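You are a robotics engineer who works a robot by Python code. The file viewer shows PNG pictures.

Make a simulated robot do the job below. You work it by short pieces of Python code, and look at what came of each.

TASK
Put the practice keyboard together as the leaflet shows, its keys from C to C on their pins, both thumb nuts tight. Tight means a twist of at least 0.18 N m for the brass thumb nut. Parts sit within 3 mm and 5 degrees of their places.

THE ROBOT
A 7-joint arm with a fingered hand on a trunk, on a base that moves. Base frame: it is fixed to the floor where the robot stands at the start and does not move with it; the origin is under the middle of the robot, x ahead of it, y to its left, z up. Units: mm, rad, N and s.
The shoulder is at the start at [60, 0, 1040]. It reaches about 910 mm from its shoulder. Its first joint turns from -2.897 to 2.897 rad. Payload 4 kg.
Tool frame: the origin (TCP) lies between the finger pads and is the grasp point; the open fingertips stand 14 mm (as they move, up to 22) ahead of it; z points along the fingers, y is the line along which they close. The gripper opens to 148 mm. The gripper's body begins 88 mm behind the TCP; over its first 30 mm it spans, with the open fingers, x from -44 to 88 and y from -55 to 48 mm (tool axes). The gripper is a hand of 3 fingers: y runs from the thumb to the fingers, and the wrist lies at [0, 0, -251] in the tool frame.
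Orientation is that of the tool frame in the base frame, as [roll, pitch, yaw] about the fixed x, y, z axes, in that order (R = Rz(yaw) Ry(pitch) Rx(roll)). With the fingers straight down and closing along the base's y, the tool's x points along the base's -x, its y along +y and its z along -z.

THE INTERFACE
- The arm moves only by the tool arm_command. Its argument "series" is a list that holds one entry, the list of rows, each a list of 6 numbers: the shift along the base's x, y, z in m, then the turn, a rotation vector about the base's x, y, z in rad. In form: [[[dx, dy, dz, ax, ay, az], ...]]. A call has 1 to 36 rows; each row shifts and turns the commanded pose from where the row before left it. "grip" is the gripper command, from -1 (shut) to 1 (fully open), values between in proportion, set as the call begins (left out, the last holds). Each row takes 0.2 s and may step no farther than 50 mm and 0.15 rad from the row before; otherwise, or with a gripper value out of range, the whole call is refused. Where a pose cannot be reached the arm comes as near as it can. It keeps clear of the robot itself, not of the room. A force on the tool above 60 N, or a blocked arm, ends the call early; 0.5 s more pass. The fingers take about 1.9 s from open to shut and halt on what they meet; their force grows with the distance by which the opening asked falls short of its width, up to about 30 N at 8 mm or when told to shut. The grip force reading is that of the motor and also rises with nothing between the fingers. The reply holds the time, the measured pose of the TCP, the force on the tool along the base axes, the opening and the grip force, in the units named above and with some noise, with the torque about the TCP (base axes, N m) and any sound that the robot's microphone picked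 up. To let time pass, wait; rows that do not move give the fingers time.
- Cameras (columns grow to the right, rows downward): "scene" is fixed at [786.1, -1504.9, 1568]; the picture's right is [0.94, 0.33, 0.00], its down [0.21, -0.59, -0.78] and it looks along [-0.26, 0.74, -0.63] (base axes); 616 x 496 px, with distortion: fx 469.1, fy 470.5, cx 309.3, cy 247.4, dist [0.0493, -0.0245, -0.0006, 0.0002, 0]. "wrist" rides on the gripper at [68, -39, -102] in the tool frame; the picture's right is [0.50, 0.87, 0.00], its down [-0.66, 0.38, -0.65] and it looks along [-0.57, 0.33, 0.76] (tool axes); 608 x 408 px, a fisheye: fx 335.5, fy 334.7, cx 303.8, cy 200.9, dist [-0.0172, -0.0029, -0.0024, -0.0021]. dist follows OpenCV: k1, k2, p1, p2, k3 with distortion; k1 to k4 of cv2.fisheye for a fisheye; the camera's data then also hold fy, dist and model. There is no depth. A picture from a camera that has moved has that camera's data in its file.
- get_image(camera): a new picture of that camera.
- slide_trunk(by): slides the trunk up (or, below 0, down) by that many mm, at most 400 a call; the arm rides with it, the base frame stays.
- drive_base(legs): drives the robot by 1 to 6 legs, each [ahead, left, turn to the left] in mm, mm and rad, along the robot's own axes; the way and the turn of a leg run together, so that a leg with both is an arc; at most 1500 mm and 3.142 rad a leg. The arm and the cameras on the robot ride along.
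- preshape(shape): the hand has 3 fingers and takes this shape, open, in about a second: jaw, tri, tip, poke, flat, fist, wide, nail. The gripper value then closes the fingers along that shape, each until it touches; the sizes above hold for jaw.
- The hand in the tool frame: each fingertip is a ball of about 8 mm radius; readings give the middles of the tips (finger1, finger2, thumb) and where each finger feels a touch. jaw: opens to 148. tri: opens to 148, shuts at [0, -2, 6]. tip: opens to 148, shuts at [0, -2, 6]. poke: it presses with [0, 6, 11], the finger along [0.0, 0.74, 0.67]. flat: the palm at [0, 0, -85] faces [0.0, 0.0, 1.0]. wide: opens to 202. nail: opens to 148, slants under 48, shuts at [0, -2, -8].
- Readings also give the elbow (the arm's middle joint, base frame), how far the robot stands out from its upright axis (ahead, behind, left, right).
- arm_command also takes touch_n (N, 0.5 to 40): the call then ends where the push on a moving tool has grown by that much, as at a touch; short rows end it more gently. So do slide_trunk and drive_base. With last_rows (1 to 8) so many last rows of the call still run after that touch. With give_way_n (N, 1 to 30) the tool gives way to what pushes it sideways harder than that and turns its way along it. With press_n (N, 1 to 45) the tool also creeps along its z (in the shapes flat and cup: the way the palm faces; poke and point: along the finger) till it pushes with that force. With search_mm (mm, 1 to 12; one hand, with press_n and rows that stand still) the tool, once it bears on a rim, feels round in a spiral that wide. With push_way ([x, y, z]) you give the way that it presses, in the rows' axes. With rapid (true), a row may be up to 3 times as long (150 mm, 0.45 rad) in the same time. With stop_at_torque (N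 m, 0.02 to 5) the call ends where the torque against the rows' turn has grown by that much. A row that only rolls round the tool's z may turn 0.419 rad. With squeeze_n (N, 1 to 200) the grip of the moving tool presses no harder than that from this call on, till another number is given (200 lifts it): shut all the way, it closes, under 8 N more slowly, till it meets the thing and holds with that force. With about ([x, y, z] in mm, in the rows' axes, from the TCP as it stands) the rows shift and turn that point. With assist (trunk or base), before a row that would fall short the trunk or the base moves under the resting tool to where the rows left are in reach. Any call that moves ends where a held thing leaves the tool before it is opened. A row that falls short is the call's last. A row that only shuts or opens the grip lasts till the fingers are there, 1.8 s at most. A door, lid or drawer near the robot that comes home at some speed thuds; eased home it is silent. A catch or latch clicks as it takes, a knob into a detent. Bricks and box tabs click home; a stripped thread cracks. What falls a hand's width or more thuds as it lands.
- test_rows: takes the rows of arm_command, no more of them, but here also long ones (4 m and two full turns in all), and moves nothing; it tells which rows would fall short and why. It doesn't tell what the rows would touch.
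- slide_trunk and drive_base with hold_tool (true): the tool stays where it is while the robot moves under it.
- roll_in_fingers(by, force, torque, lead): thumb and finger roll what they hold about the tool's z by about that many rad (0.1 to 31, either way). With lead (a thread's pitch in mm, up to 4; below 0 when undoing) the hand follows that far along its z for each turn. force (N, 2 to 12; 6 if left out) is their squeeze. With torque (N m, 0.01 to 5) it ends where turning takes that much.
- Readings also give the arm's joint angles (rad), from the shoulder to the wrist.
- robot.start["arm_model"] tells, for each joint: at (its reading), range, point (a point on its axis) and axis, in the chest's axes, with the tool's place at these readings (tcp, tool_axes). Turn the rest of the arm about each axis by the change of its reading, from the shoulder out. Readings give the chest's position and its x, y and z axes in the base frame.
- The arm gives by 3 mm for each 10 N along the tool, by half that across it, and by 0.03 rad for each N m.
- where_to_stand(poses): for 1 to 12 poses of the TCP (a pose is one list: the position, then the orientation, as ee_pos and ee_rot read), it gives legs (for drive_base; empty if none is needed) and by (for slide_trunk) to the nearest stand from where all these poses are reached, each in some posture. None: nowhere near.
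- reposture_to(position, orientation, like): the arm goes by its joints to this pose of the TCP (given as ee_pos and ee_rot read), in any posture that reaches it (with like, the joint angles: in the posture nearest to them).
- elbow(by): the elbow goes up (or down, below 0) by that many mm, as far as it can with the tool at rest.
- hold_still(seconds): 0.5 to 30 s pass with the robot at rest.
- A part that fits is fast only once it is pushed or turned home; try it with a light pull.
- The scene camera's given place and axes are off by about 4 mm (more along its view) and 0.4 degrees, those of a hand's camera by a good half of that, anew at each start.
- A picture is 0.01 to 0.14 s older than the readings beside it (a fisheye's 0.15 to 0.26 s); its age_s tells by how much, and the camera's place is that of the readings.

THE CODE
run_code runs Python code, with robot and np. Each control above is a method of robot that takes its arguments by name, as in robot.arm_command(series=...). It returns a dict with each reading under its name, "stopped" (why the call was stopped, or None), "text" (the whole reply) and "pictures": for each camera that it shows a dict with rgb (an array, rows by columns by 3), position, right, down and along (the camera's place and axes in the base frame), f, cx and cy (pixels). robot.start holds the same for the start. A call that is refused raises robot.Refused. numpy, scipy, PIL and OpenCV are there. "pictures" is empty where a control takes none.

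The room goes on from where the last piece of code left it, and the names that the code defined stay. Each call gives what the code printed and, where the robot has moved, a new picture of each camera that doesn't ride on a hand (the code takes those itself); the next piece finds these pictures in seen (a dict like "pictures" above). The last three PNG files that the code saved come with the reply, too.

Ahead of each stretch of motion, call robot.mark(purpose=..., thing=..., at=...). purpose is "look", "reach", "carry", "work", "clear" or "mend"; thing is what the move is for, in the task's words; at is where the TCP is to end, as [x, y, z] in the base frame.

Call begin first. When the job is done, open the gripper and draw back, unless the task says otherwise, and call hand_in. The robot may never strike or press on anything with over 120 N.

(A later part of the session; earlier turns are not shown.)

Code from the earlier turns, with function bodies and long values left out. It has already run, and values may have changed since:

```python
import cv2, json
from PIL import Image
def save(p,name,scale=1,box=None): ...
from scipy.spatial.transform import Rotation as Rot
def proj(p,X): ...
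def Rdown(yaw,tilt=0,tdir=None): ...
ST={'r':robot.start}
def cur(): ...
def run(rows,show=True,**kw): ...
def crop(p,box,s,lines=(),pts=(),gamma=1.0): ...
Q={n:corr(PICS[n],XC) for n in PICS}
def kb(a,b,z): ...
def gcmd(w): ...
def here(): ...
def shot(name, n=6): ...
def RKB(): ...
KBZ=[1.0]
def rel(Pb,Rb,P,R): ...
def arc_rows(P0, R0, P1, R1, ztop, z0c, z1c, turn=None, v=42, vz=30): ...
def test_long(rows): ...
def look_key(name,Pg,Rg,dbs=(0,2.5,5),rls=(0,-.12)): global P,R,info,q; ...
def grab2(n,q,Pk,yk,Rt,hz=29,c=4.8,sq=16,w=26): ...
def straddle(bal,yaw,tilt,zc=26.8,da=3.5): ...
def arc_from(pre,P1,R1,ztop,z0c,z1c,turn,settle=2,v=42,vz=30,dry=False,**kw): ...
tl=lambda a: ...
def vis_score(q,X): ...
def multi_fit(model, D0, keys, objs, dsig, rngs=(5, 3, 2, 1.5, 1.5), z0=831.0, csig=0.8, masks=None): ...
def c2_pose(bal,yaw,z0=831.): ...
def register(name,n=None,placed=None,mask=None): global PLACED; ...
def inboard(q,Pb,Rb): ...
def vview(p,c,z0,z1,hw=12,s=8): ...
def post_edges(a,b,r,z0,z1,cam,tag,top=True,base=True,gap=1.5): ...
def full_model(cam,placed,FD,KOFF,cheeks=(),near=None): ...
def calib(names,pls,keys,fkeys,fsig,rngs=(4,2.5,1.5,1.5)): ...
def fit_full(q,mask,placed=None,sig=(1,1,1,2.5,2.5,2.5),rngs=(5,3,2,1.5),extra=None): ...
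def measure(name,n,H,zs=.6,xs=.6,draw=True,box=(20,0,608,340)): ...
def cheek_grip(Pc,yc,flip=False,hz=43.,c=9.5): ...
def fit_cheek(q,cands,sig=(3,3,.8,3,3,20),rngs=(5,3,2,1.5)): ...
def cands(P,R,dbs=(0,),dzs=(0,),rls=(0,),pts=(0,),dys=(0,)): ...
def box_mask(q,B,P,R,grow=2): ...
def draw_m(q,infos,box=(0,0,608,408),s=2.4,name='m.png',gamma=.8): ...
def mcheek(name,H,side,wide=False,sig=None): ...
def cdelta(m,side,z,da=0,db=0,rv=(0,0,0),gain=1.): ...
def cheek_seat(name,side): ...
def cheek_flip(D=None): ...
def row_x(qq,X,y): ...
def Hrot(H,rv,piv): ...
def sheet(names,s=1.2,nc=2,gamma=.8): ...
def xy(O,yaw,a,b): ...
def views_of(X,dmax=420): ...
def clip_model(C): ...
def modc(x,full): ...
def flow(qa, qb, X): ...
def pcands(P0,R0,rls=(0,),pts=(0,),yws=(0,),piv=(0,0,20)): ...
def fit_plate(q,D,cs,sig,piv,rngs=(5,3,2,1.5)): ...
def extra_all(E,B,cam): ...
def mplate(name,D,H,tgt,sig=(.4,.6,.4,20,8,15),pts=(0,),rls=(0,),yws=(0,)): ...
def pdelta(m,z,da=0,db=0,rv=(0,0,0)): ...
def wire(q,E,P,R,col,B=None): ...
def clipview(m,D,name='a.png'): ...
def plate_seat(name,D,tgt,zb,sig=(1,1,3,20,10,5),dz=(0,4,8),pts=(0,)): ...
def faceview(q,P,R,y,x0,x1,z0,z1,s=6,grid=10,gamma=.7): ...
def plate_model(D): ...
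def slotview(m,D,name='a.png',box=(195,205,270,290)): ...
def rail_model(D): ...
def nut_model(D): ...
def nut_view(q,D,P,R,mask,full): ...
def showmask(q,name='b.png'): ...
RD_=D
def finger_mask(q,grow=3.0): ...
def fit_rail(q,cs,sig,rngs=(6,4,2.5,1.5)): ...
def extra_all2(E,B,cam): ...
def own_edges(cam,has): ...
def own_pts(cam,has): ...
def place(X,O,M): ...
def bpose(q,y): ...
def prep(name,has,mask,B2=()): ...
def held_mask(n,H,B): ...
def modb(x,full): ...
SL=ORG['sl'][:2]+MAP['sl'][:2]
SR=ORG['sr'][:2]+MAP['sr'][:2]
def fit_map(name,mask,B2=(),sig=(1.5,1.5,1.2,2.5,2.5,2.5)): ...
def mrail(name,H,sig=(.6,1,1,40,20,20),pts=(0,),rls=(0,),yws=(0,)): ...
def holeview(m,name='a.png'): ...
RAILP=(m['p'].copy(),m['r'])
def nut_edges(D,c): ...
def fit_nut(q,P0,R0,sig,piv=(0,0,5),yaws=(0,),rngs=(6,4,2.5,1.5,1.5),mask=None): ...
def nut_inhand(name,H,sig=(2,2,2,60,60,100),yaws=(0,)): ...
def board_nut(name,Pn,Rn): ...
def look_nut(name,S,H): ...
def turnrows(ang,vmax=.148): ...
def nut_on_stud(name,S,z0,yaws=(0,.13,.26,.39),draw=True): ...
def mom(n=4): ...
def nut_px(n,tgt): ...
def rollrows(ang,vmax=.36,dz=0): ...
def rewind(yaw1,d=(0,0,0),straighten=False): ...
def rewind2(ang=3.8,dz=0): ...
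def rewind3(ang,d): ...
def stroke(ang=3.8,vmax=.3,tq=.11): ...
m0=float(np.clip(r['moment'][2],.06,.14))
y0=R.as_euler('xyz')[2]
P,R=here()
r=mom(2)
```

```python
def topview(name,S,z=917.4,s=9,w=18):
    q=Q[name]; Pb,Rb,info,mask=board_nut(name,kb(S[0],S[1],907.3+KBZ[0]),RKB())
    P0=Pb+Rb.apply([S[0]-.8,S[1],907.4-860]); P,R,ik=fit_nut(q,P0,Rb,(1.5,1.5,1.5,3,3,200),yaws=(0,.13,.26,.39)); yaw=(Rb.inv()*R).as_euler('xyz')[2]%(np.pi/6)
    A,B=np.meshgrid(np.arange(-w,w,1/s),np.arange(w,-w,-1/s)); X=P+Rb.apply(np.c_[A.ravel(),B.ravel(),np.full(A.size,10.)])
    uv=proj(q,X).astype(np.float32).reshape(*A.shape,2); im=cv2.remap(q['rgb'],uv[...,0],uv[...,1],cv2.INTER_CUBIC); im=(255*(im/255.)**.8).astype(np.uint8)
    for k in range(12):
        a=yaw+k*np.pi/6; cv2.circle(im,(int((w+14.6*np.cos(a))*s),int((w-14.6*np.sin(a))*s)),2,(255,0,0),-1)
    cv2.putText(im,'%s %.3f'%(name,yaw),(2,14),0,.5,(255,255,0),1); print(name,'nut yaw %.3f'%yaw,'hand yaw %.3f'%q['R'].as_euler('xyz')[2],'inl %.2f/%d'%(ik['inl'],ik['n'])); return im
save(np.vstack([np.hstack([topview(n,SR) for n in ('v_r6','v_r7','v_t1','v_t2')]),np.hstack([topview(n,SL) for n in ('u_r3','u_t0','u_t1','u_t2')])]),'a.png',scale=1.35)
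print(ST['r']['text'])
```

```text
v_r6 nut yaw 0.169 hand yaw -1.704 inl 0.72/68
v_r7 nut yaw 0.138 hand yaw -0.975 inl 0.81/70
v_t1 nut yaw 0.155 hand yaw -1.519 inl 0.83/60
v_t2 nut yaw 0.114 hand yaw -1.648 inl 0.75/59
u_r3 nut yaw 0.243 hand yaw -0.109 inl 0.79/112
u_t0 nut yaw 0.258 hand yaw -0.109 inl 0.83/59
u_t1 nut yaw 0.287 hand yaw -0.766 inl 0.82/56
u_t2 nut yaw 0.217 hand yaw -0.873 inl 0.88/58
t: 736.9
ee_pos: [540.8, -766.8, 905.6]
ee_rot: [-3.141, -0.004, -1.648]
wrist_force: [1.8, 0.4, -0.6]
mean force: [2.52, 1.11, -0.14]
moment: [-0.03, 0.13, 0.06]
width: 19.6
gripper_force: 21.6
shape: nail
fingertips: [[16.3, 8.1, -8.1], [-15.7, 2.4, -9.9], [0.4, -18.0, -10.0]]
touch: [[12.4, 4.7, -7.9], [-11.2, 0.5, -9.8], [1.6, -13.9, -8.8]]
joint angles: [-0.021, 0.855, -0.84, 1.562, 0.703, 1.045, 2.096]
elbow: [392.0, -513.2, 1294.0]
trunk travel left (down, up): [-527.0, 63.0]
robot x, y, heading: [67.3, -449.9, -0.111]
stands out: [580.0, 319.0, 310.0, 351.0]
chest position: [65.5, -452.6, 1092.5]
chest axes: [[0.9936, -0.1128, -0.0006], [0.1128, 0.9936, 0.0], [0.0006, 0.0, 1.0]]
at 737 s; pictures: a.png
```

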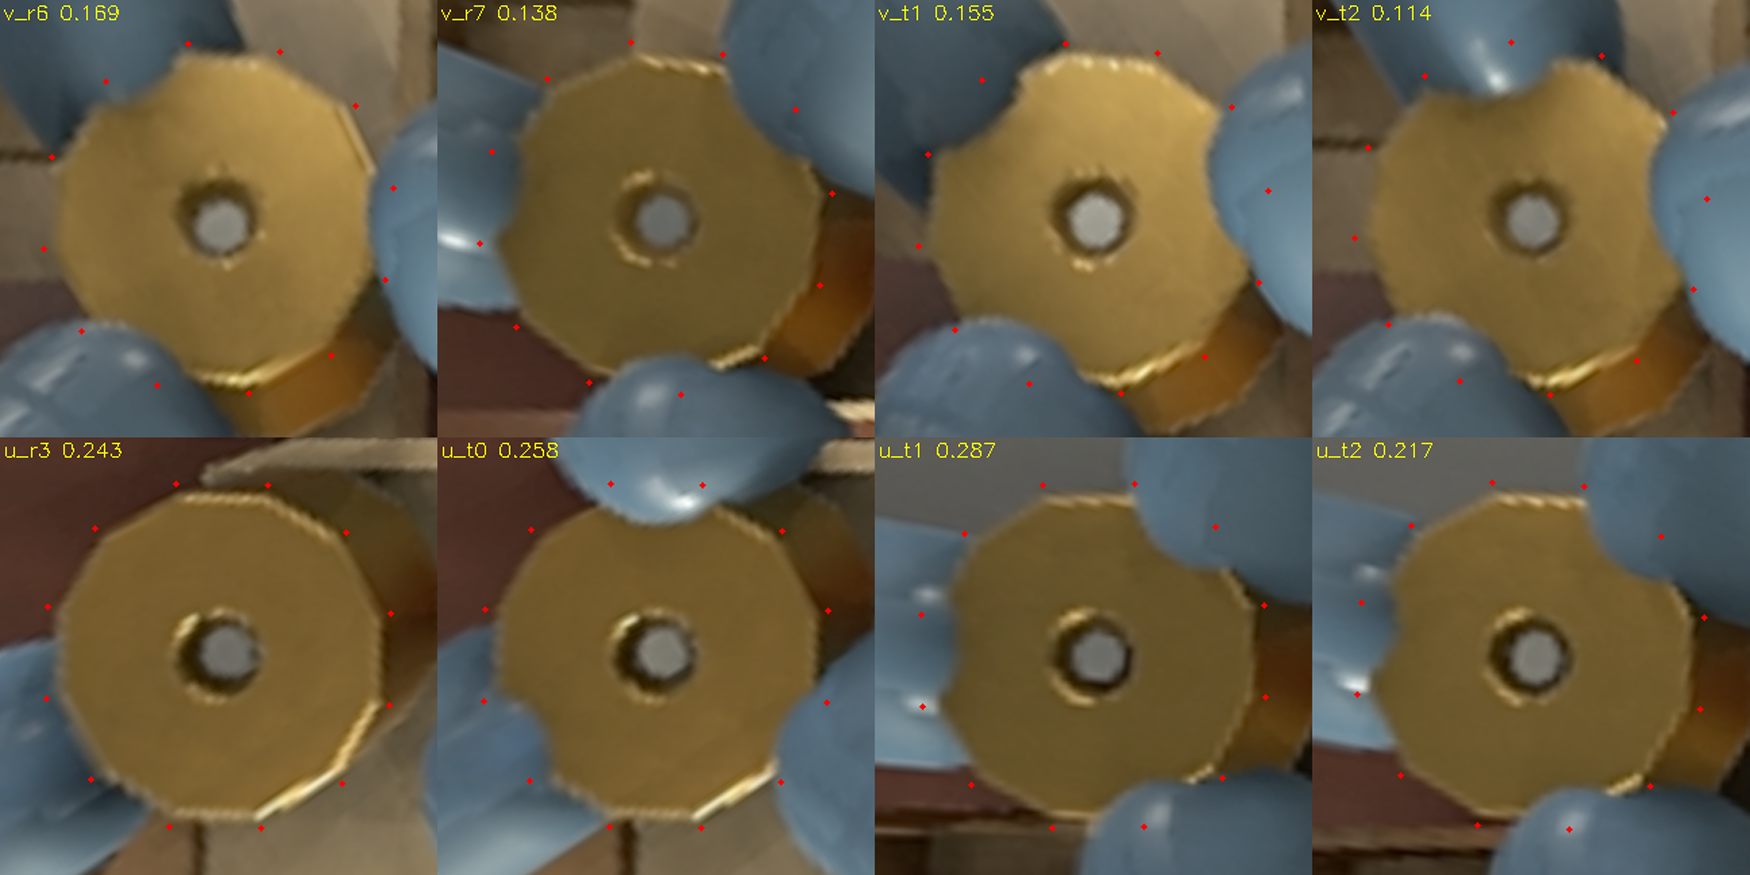

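```python
P,R=here()
robot.mark(purpose="mend",thing="check the right thumb nut's tightness after a finger slipped",at=[float(P[0]),float(P[1]),float(P[2]-1)])
run([[0]*6],grip=gcmd(33),show=False)
r=run([[.0003,-.0002,-.0005,0,0,.12],[0,0,-.0005,0,0,.14],[0,0,0,0,0,.11],[0]*6])
r=run([[0]*6]*7,grip=-1,squeeze_n=20); print(r['mean force'],r['fingertips'],r['touch'])
q=shot('v_t3'); im3=topview('v_t3',SR)
P,R=here(); y0=R.as_euler('xyz')[2]
r=run([[0,0,0,0,0,-.025]]*18,stop_at_torque=.225); print(r['text'])
P,R=here(); print('turned',y0-R.as_euler('xyz')[2])
r=mom(3)
q=shot('v_t4'); save(np.hstack([topview('v_t2',SR),im3,topview('v_t4',SR)]),'a.png',scale=1.6); o=nut_on_stud('v_t4',SR,907.3)
```

```text
{'t': 739.6, 'stopped': None, 'ee_pos': [538.4, -768.0, 905.5], 'ee_rot': [-3.136, -0.002, -1.287], 'wrist_force': [-0.4, 0.0, 0.4], 'moment': [0.01, -0.02, -0.01], 'width': 34.0, 'gripper_force': 0.0}
{'t': 741.6, 'stopped': None, 'ee_pos': [538.2, -768.0, 905.1], 'ee_rot': [-3.138, -0.001, -1.29], 'wrist_force': [-0.6, 0.0, -0.2], 'moment': [0.02, -0.02, -0.02], 'width': 22.2, 'gripper_force': 14.1}
[-0.27, 0.07, 0.22] [[15.0, 8.6, -9.2], [-12.8, 8.4, -8.4], [0.2, -21.1, -9.3]] [[11.0, 4.9, -10.0], [-9.4, 4.4, -9.3], [-0.9, -15.2, -8.7]]
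v_t3 nut yaw 0.130 hand yaw -1.289 inl 0.73/63
{'t': 745.5, 'stopped': 'stopped in row 12: the torque grew by the amount asked; the commanded pose is now the measured one', 'ee_pos': [539.3, -767.1, 905.1], 'ee_rot': [-3.133, 0.0, -1.531], 'wrist_force': [-1.1, -0.2, -0.4], 'moment': [0.0, 0.01, 0.23], 'width': 21.6, 'gripper_force': 20.3}
STOPPED stopped in row 12: the torque grew by the amount asked; the commanded pose is now the measured one
t: 745.5
ee_pos: [539.3, -767.1, 905.1]
ee_rot: [-3.133, 0.0, -1.531]
wrist_force: [-1.1, -0.2, -0.4]
moment: [0.0, 0.01, 0.23]
width: 21.6
gripper_force: 20.3
shape: nail
fingertips: [[14.7, 9.0, -10.3], [-12.0, 9.3, -10.2], [-0.7, -19.3, -8.8]]
touch: [[10.0, 6.3, -9.6], [-8.8, 3.9, -10.1], [0.4, -15.3, -9.0]]
joint angles: [-0.002, 0.84, -0.805, 1.574, 0.684, 1.021, 1.986]
elbow: [390.4, -517.4, 1297.2]
joints allow a turn about the tool's z of: [1.222, -6.109]
trunk travel left (down, up): [-527.0, 63.0]
robot x, y, heading: [67.4, -449.9, -0.111]
stands out: [579.0, 319.0, 310.0, 346.0]
chest position: [64.9, -452.6, 1092.5]
chest axes: [[0.9936, -0.1128, 0.0], [0.1128, 0.9936, 0.0], [0.0, 0.0001, 1.0]]
stopped in row 12: the torque grew by the amount asked; the commanded pose is now the measured one
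turned 0.24145267929828051
[[0.0, -0.05, 0.23], [0.02, -0.02, 0.23], [0.03, -0.04, 0.25]] mean [0.017, -0.037, 0.237] [-2.02, 0.43, 0.21] [[9.7, 5.9, -10.0], [-8.5, 5.9, -9.7], [-0.3, -14.9, -8.8]] 19.5
v_t2 nut yaw 0.114 hand yaw -1.648 inl 0.75/59
v_t4 nut yaw 0.104 hand yaw -1.530 inl 0.90/63
v_t4 on axis: z 907.81 yaw 0.008 inl 0.43/63 | free: off [-0.72  0.21] z 907.02 axis [-6.29 -1.52] inl 0.89 | in tool [-0.01 -2.11 -4.67] board inl 0.87
at 747 s; pictures: scene, a.png, m.png
```

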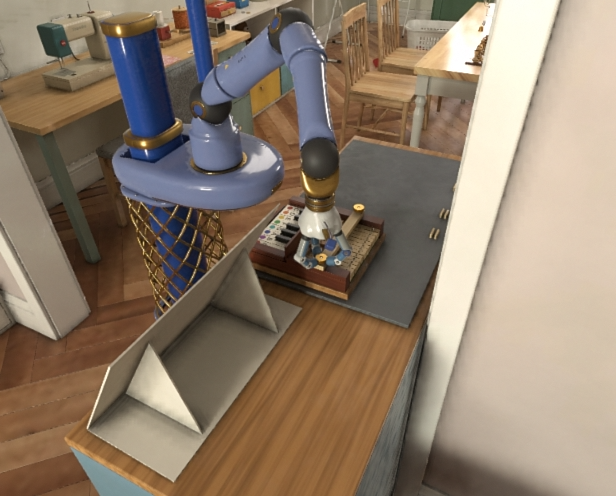

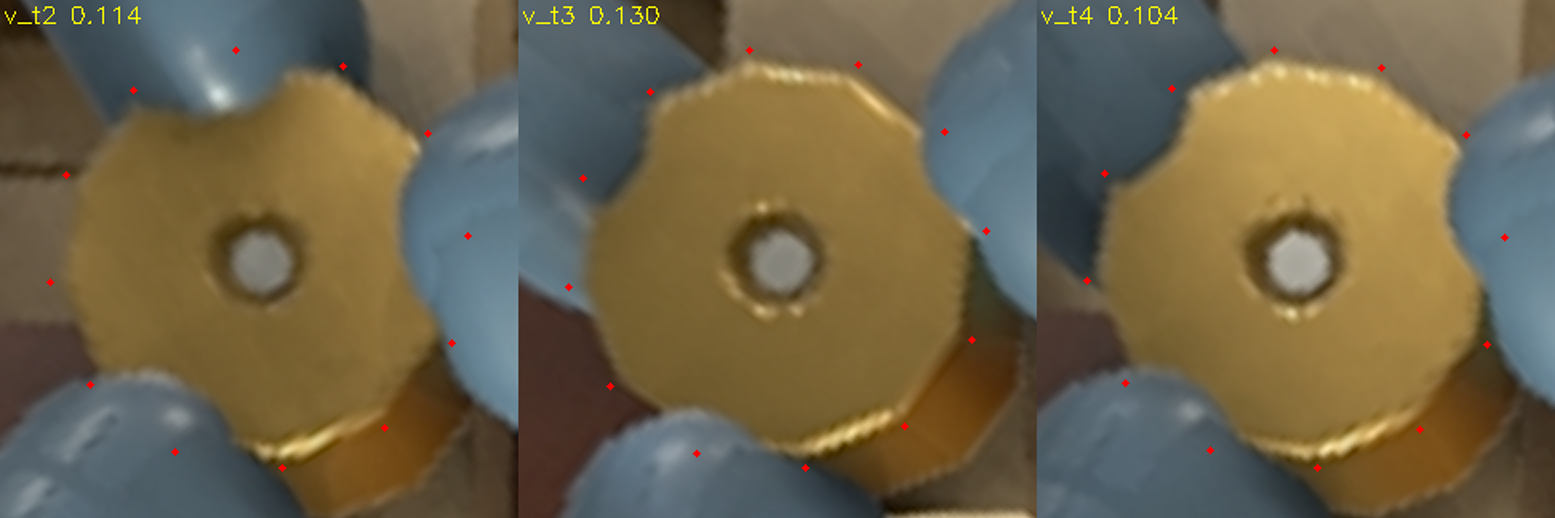

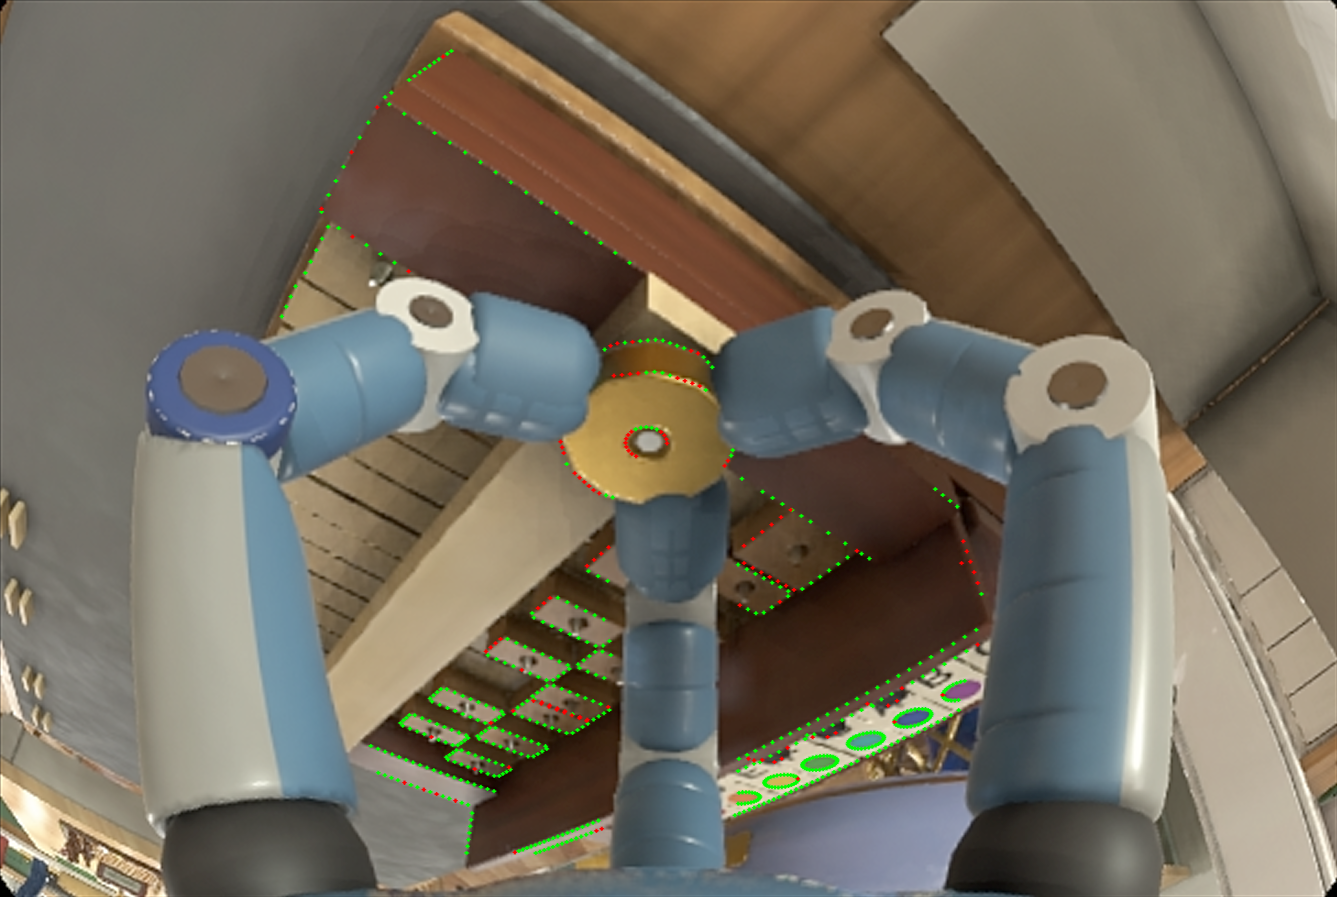

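```python
G=kb(45,-80,1060); R1=Rdown(-.64-np.pi)
robot.mark(purpose="clear",thing="finished practice keyboard",at=[float(v) for v in G])
r=run([[0]*6],grip=gcmd(35),show=False); print(r['width'],r.get('touch'),r['wrist_force'])
P,R=here(); rows=arc_rows(P,R,G,R1,1060,945,1060,.89,42,30); t=test_long(rows); assert 'every row is in reach' in t,t
zc=P[2]+np.cumsum([w[2] for w in rows])*1000; k=int(np.argmax(zc>955))+1
r=run(rows[:k],show=False); assert not r['stopped']
r=run(rows[k:]+[[0]*6]*3,grip=1); print(r['text'])
q=shot('fin'); save(crop(q,(0,0,608,408),2.6,gamma=.8),'a.png')
```

```text
34.7 [None, [-19.7, 6.6, -1.4], None] [-0.8, -0.6, 2.1]
{'t': 752.0, 'stopped': None, 'ee_pos': [534.5, -649.9, 1057.4], 'ee_rot': [-3.138, -0.004, -0.647], 'wrist_force': [0.0, 0.9, 0.1], 'moment': [-0.02, -0.02, 0.0], 'width': 147.9, 'gripper_force': 0.0}
t: 752.0
ee_pos: [534.5, -649.9, 1057.4]
ee_rot: [-3.138, -0.004, -0.647]
wrist_force: [0.0, 0.9, 0.1]
mean force: [0.06, 0.08, 0.25]
moment: [-0.02, -0.02, 0.0]
width: 147.9
gripper_force: 0.0
shape: nail
fingertips: [[70.8, 41.6, 6.3], [-71.6, 41.4, 6.4], [0.1, -81.9, 6.5]]
joint angles: [-0.271, 0.401, -0.771, 1.656, 0.298, 1.203, 1.534]
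elbow: [283.0, -456.9, 1390.9]
joints allow a turn about the tool's z of: [2.094, -4.887]
trunk travel left (down, up): [-527.0, 63.0]
robot x, y, heading: [67.3, -449.9, -0.111]
stands out: [597.0, 319.0, 310.0, 285.0]
chest position: [65.0, -452.6, 1092.5]
chest axes: [[0.9936, -0.1128, 0.0], [0.1128, 0.9936, 0.0], [0.0, 0.0, 1.0]]
at 752 s; pictures: scene, a.png
```

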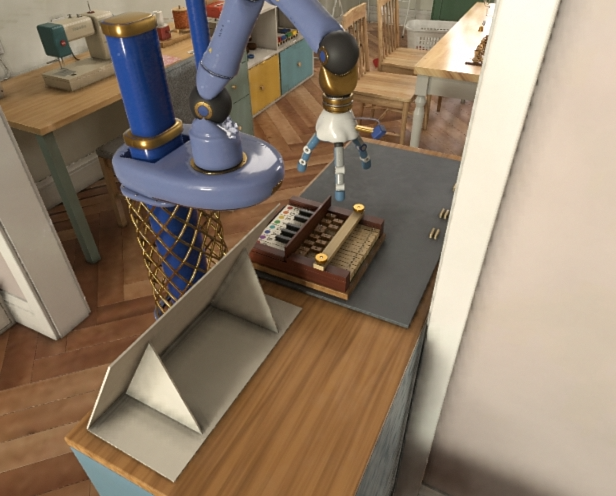

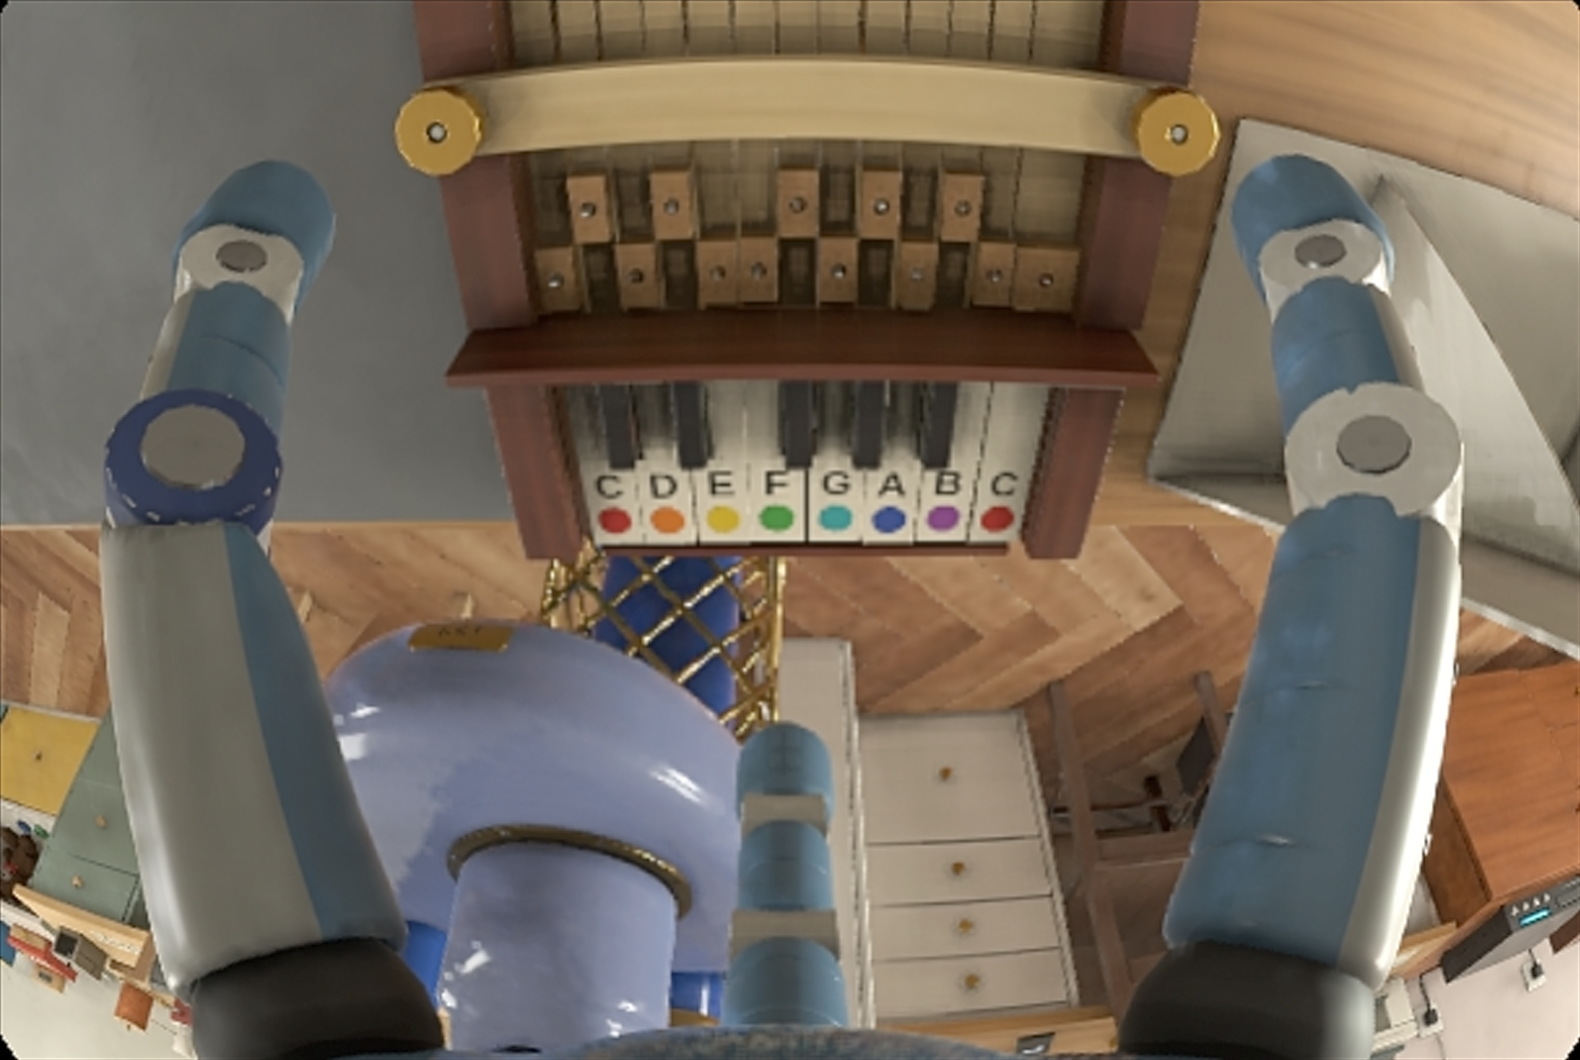

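```python
import os; print(os.getcwd())
q=Q['fin']; Pr=kb(*RAILP[0])+[0,0,KBZ[0]]; Rr=RKB()*Rot.from_euler('z',RAILP[1].as_euler('xyz')[2])
nb=[([-14,-14,0],[14,14,10])]; mN=box_mask(q,nb,kb(*SL,908.6),RKB(),2)|box_mask(q,nb,kb(*SR,908.6),RKB(),2)
mask=finger_mask(q,3)|box_mask(q,rail_model(RD_)[1],Pr,Rr,3)|mN
Pb,Rb,info=fit_map('fin',mask); print(info['x'],info['inl'],info['n'])
O=info['views'][0][5]; ok=info['ob'][0][2]; rr=info['rr'][0]
for o in np.unique(O):
    m=(O==o)&ok
    if m.sum()>3: print(o,m.sum(),'med %.2f px p90 %.2f'%(np.median(abs(rr[m])),np.percentile(abs(rr[m]),90)),end=' | ')
P,R,ik=fit_rail(q,[(Pr,Rr)],(1.5,1.5,1,10,10,10),rngs=(4,2.5,1.5)); p,r_=rel(Pb,Rb,P,R); print('\nrail',p,r_.as_euler('xyz'),ik['inl'],'mid of studs',(SL+SR)/2)
for S in (SL,SR):
    Pn,Rn,ikn=fit_nut(q,Pb+Rb.apply([S[0],S[1],47.5]),Rb,(2,2,.7,10,10,200),yaws=(0,.26)); print('nut',rel(Pb,Rb,Pn,Rn)[0]-[*S,0],ikn['inl'])
save(crop(q,(145,0,475,225),5,gamma=.75),'a.png')
save(crop(seen['scene'],(235,180,400,310),8,gamma=.8),'b.png')
ims=[np.array(Image.open(n).convert('RGB')) for n in ('l1.png','l2.png','l3.png')]; print([i.shape for i in ims])
```

```text
/workdir/runs/start0
[-0.63 -1.31  0.45  4.77 -1.66 -2.47] 0.7883817427385892 964
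0 61 med 0.17 px p90 0.49 | 1 39 med 0.47 px p90 0.71 | 2 61 med 0.21 px p90 0.41 | 3 37 med 0.52 px p90 0.82 | 4 60 med 0.31 px p90 0.92 | 5 60 med 0.27 px p90 0.45 | 6 38 med 0.61 px p90 0.96 | 7 61 med 0.28 px p90 1.48 | 8 38 med 0.27 px p90 0.72 | 9 61 med 0.25 px p90 0.91 | 10 39 med 0.34 px p90 0.70 | 11 61 med 0.18 px p90 0.41 | 12 67 med 0.16 px p90 0.54 | 13 50 med 0.16 px p90 0.79 | 14 51 med 0.19 px p90 0.43 | 17 180 med 0.27 px p90 0.79 | 
rail [ 64.09 -90.93 894.1 ] [-0.    0.01  1.57] 0.8770226537216829 mid of studs [ 65.25 -86.6 ]
nut [ -1.33   0.16 907.2 ] 0.7878787878787878
nut [ -0.5   -0.73 907.28] 0.8636363636363636
[(500, 1525, 3), (440, 1580, 3), (420, 1480, 3)]
at 752 s; pictures: a.png, b.png
```

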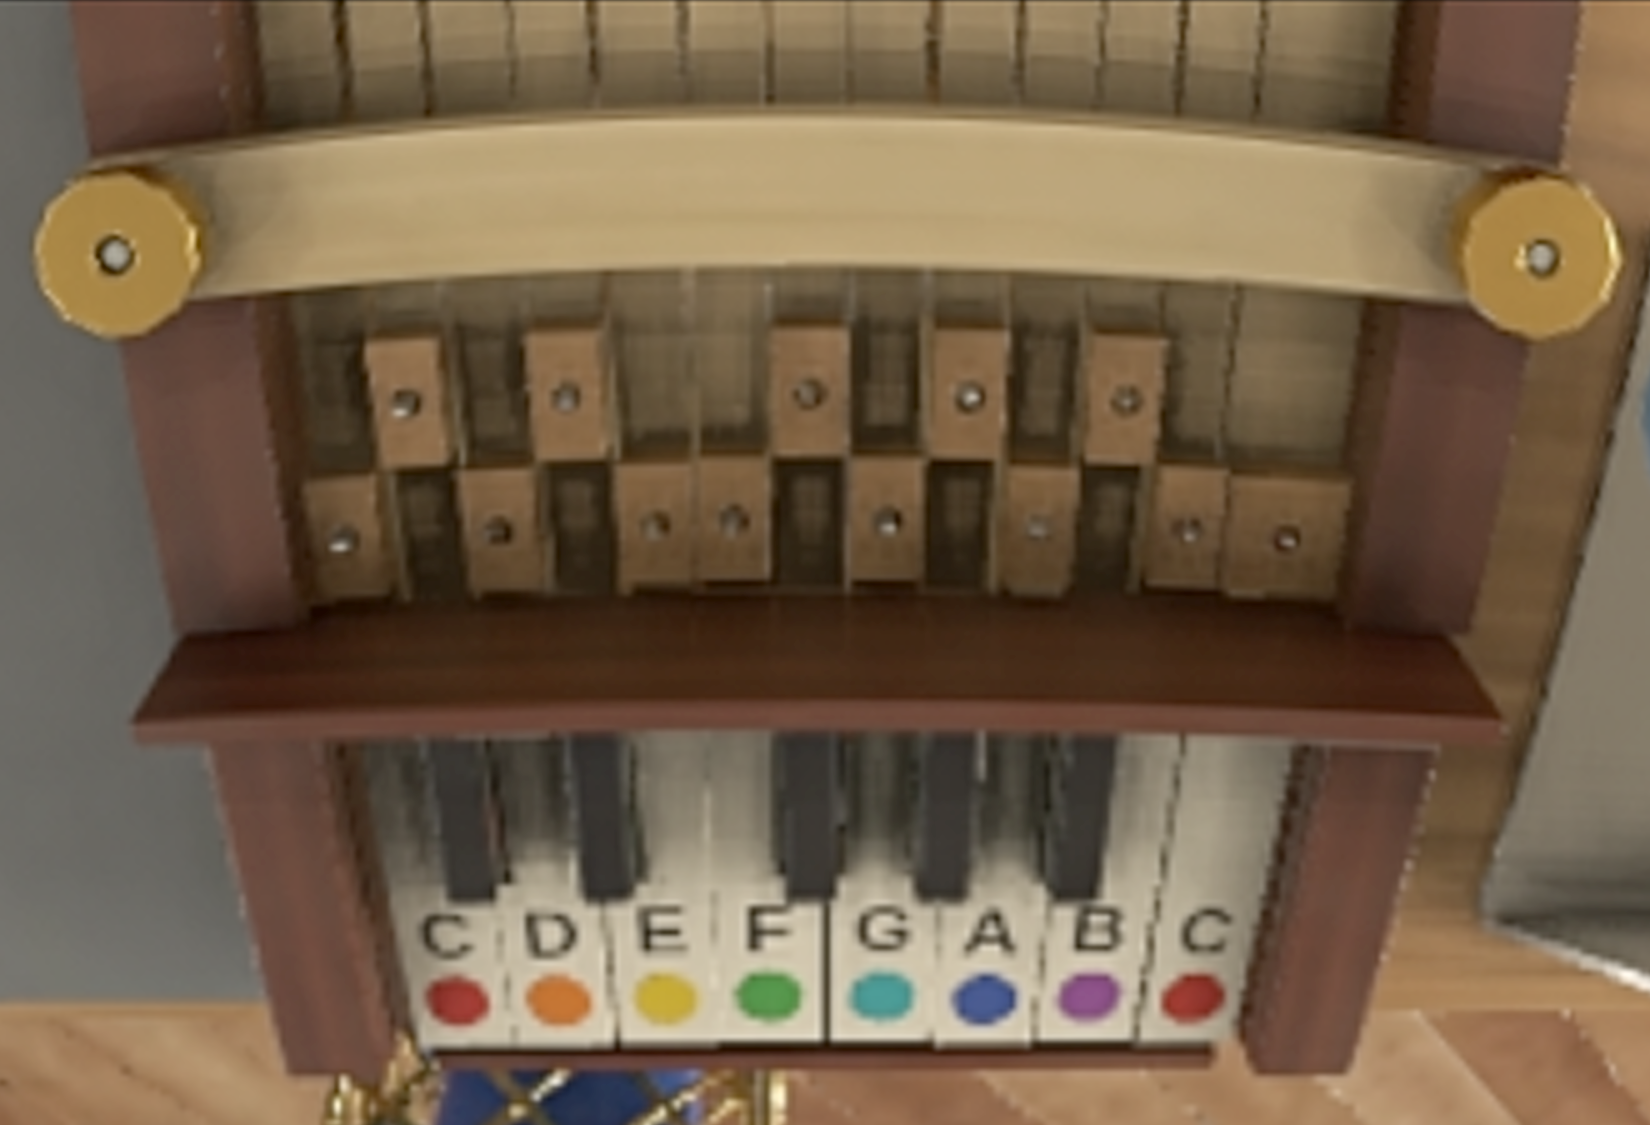

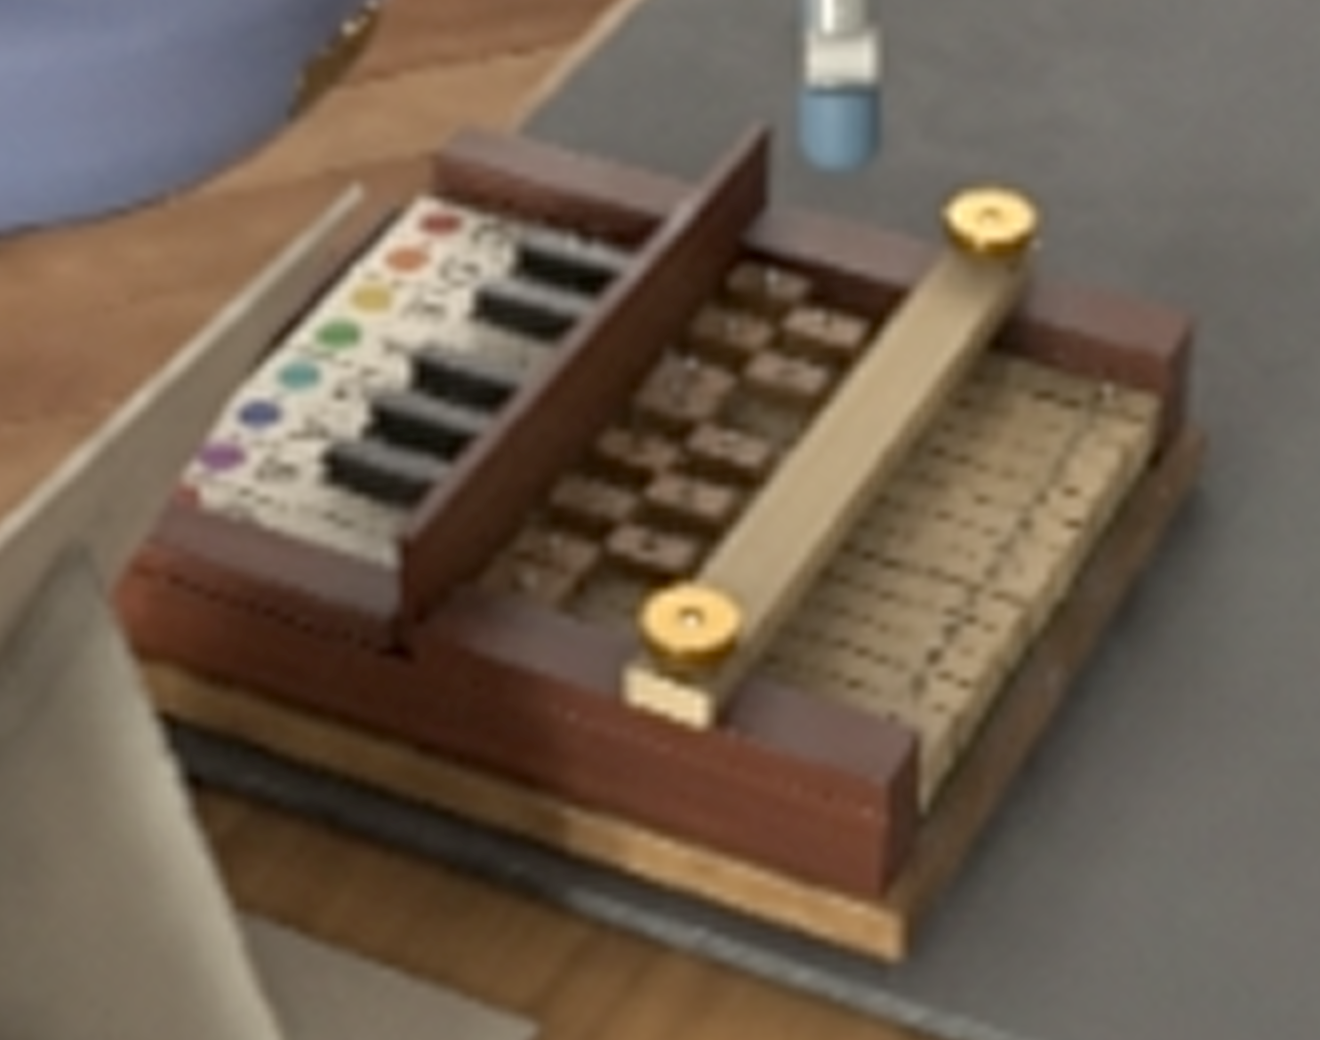

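View /workdir/runs/start0/l1.png

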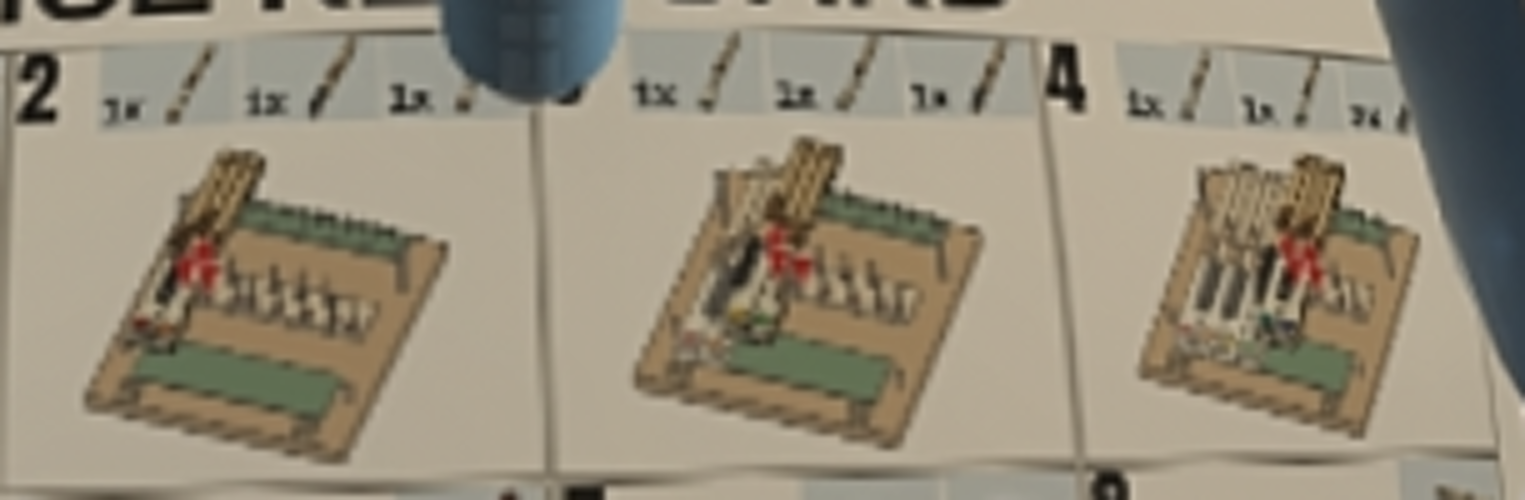

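View /workdir/runs/start0/l2.png

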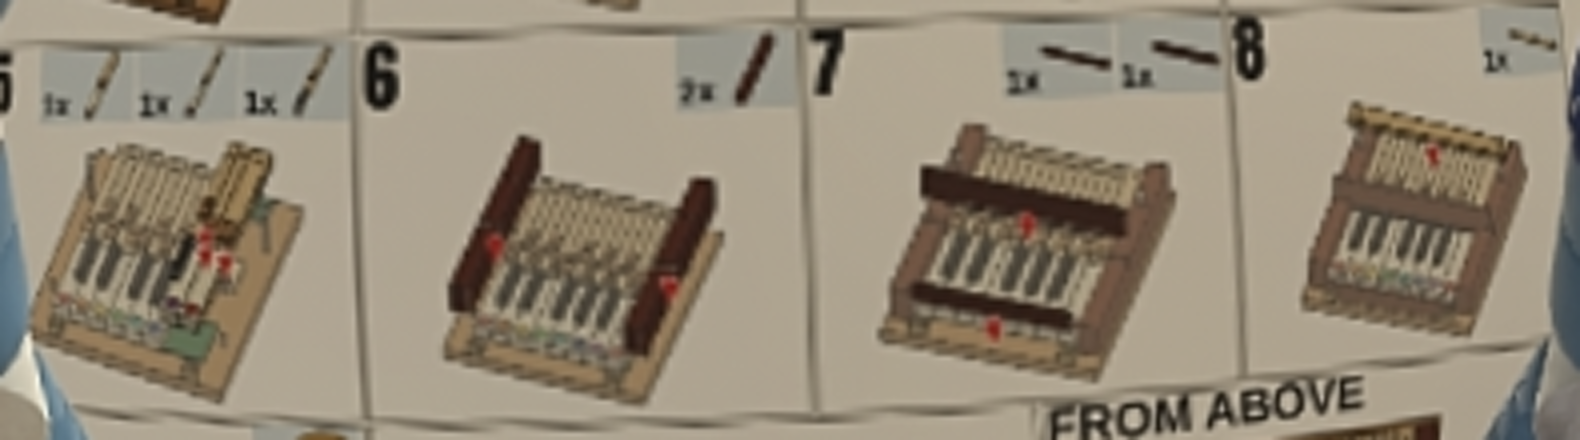

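View /workdir/runs/start0/l3.png

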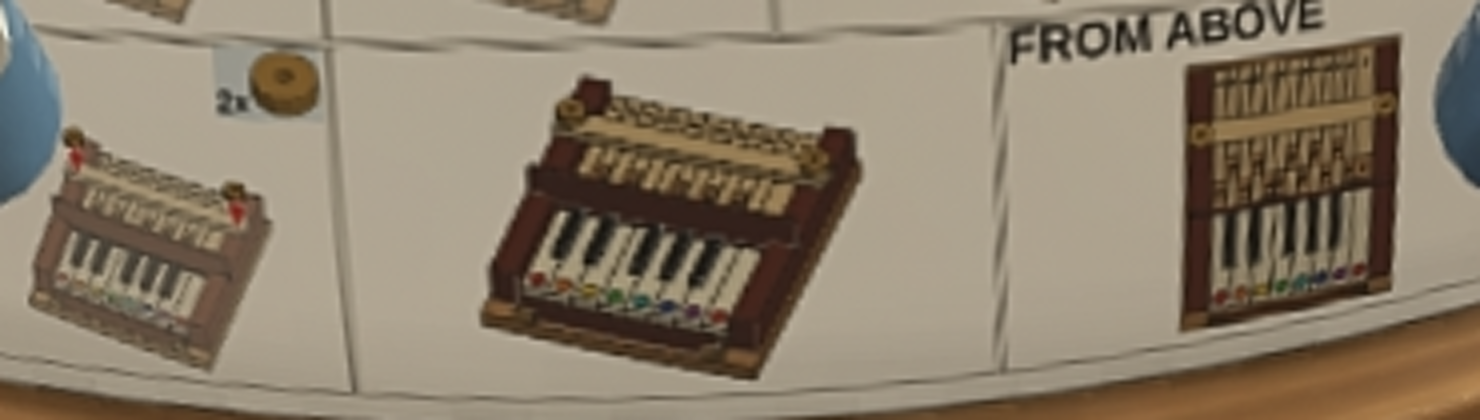

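Request:
hand_in()

```text
Handed in.
```

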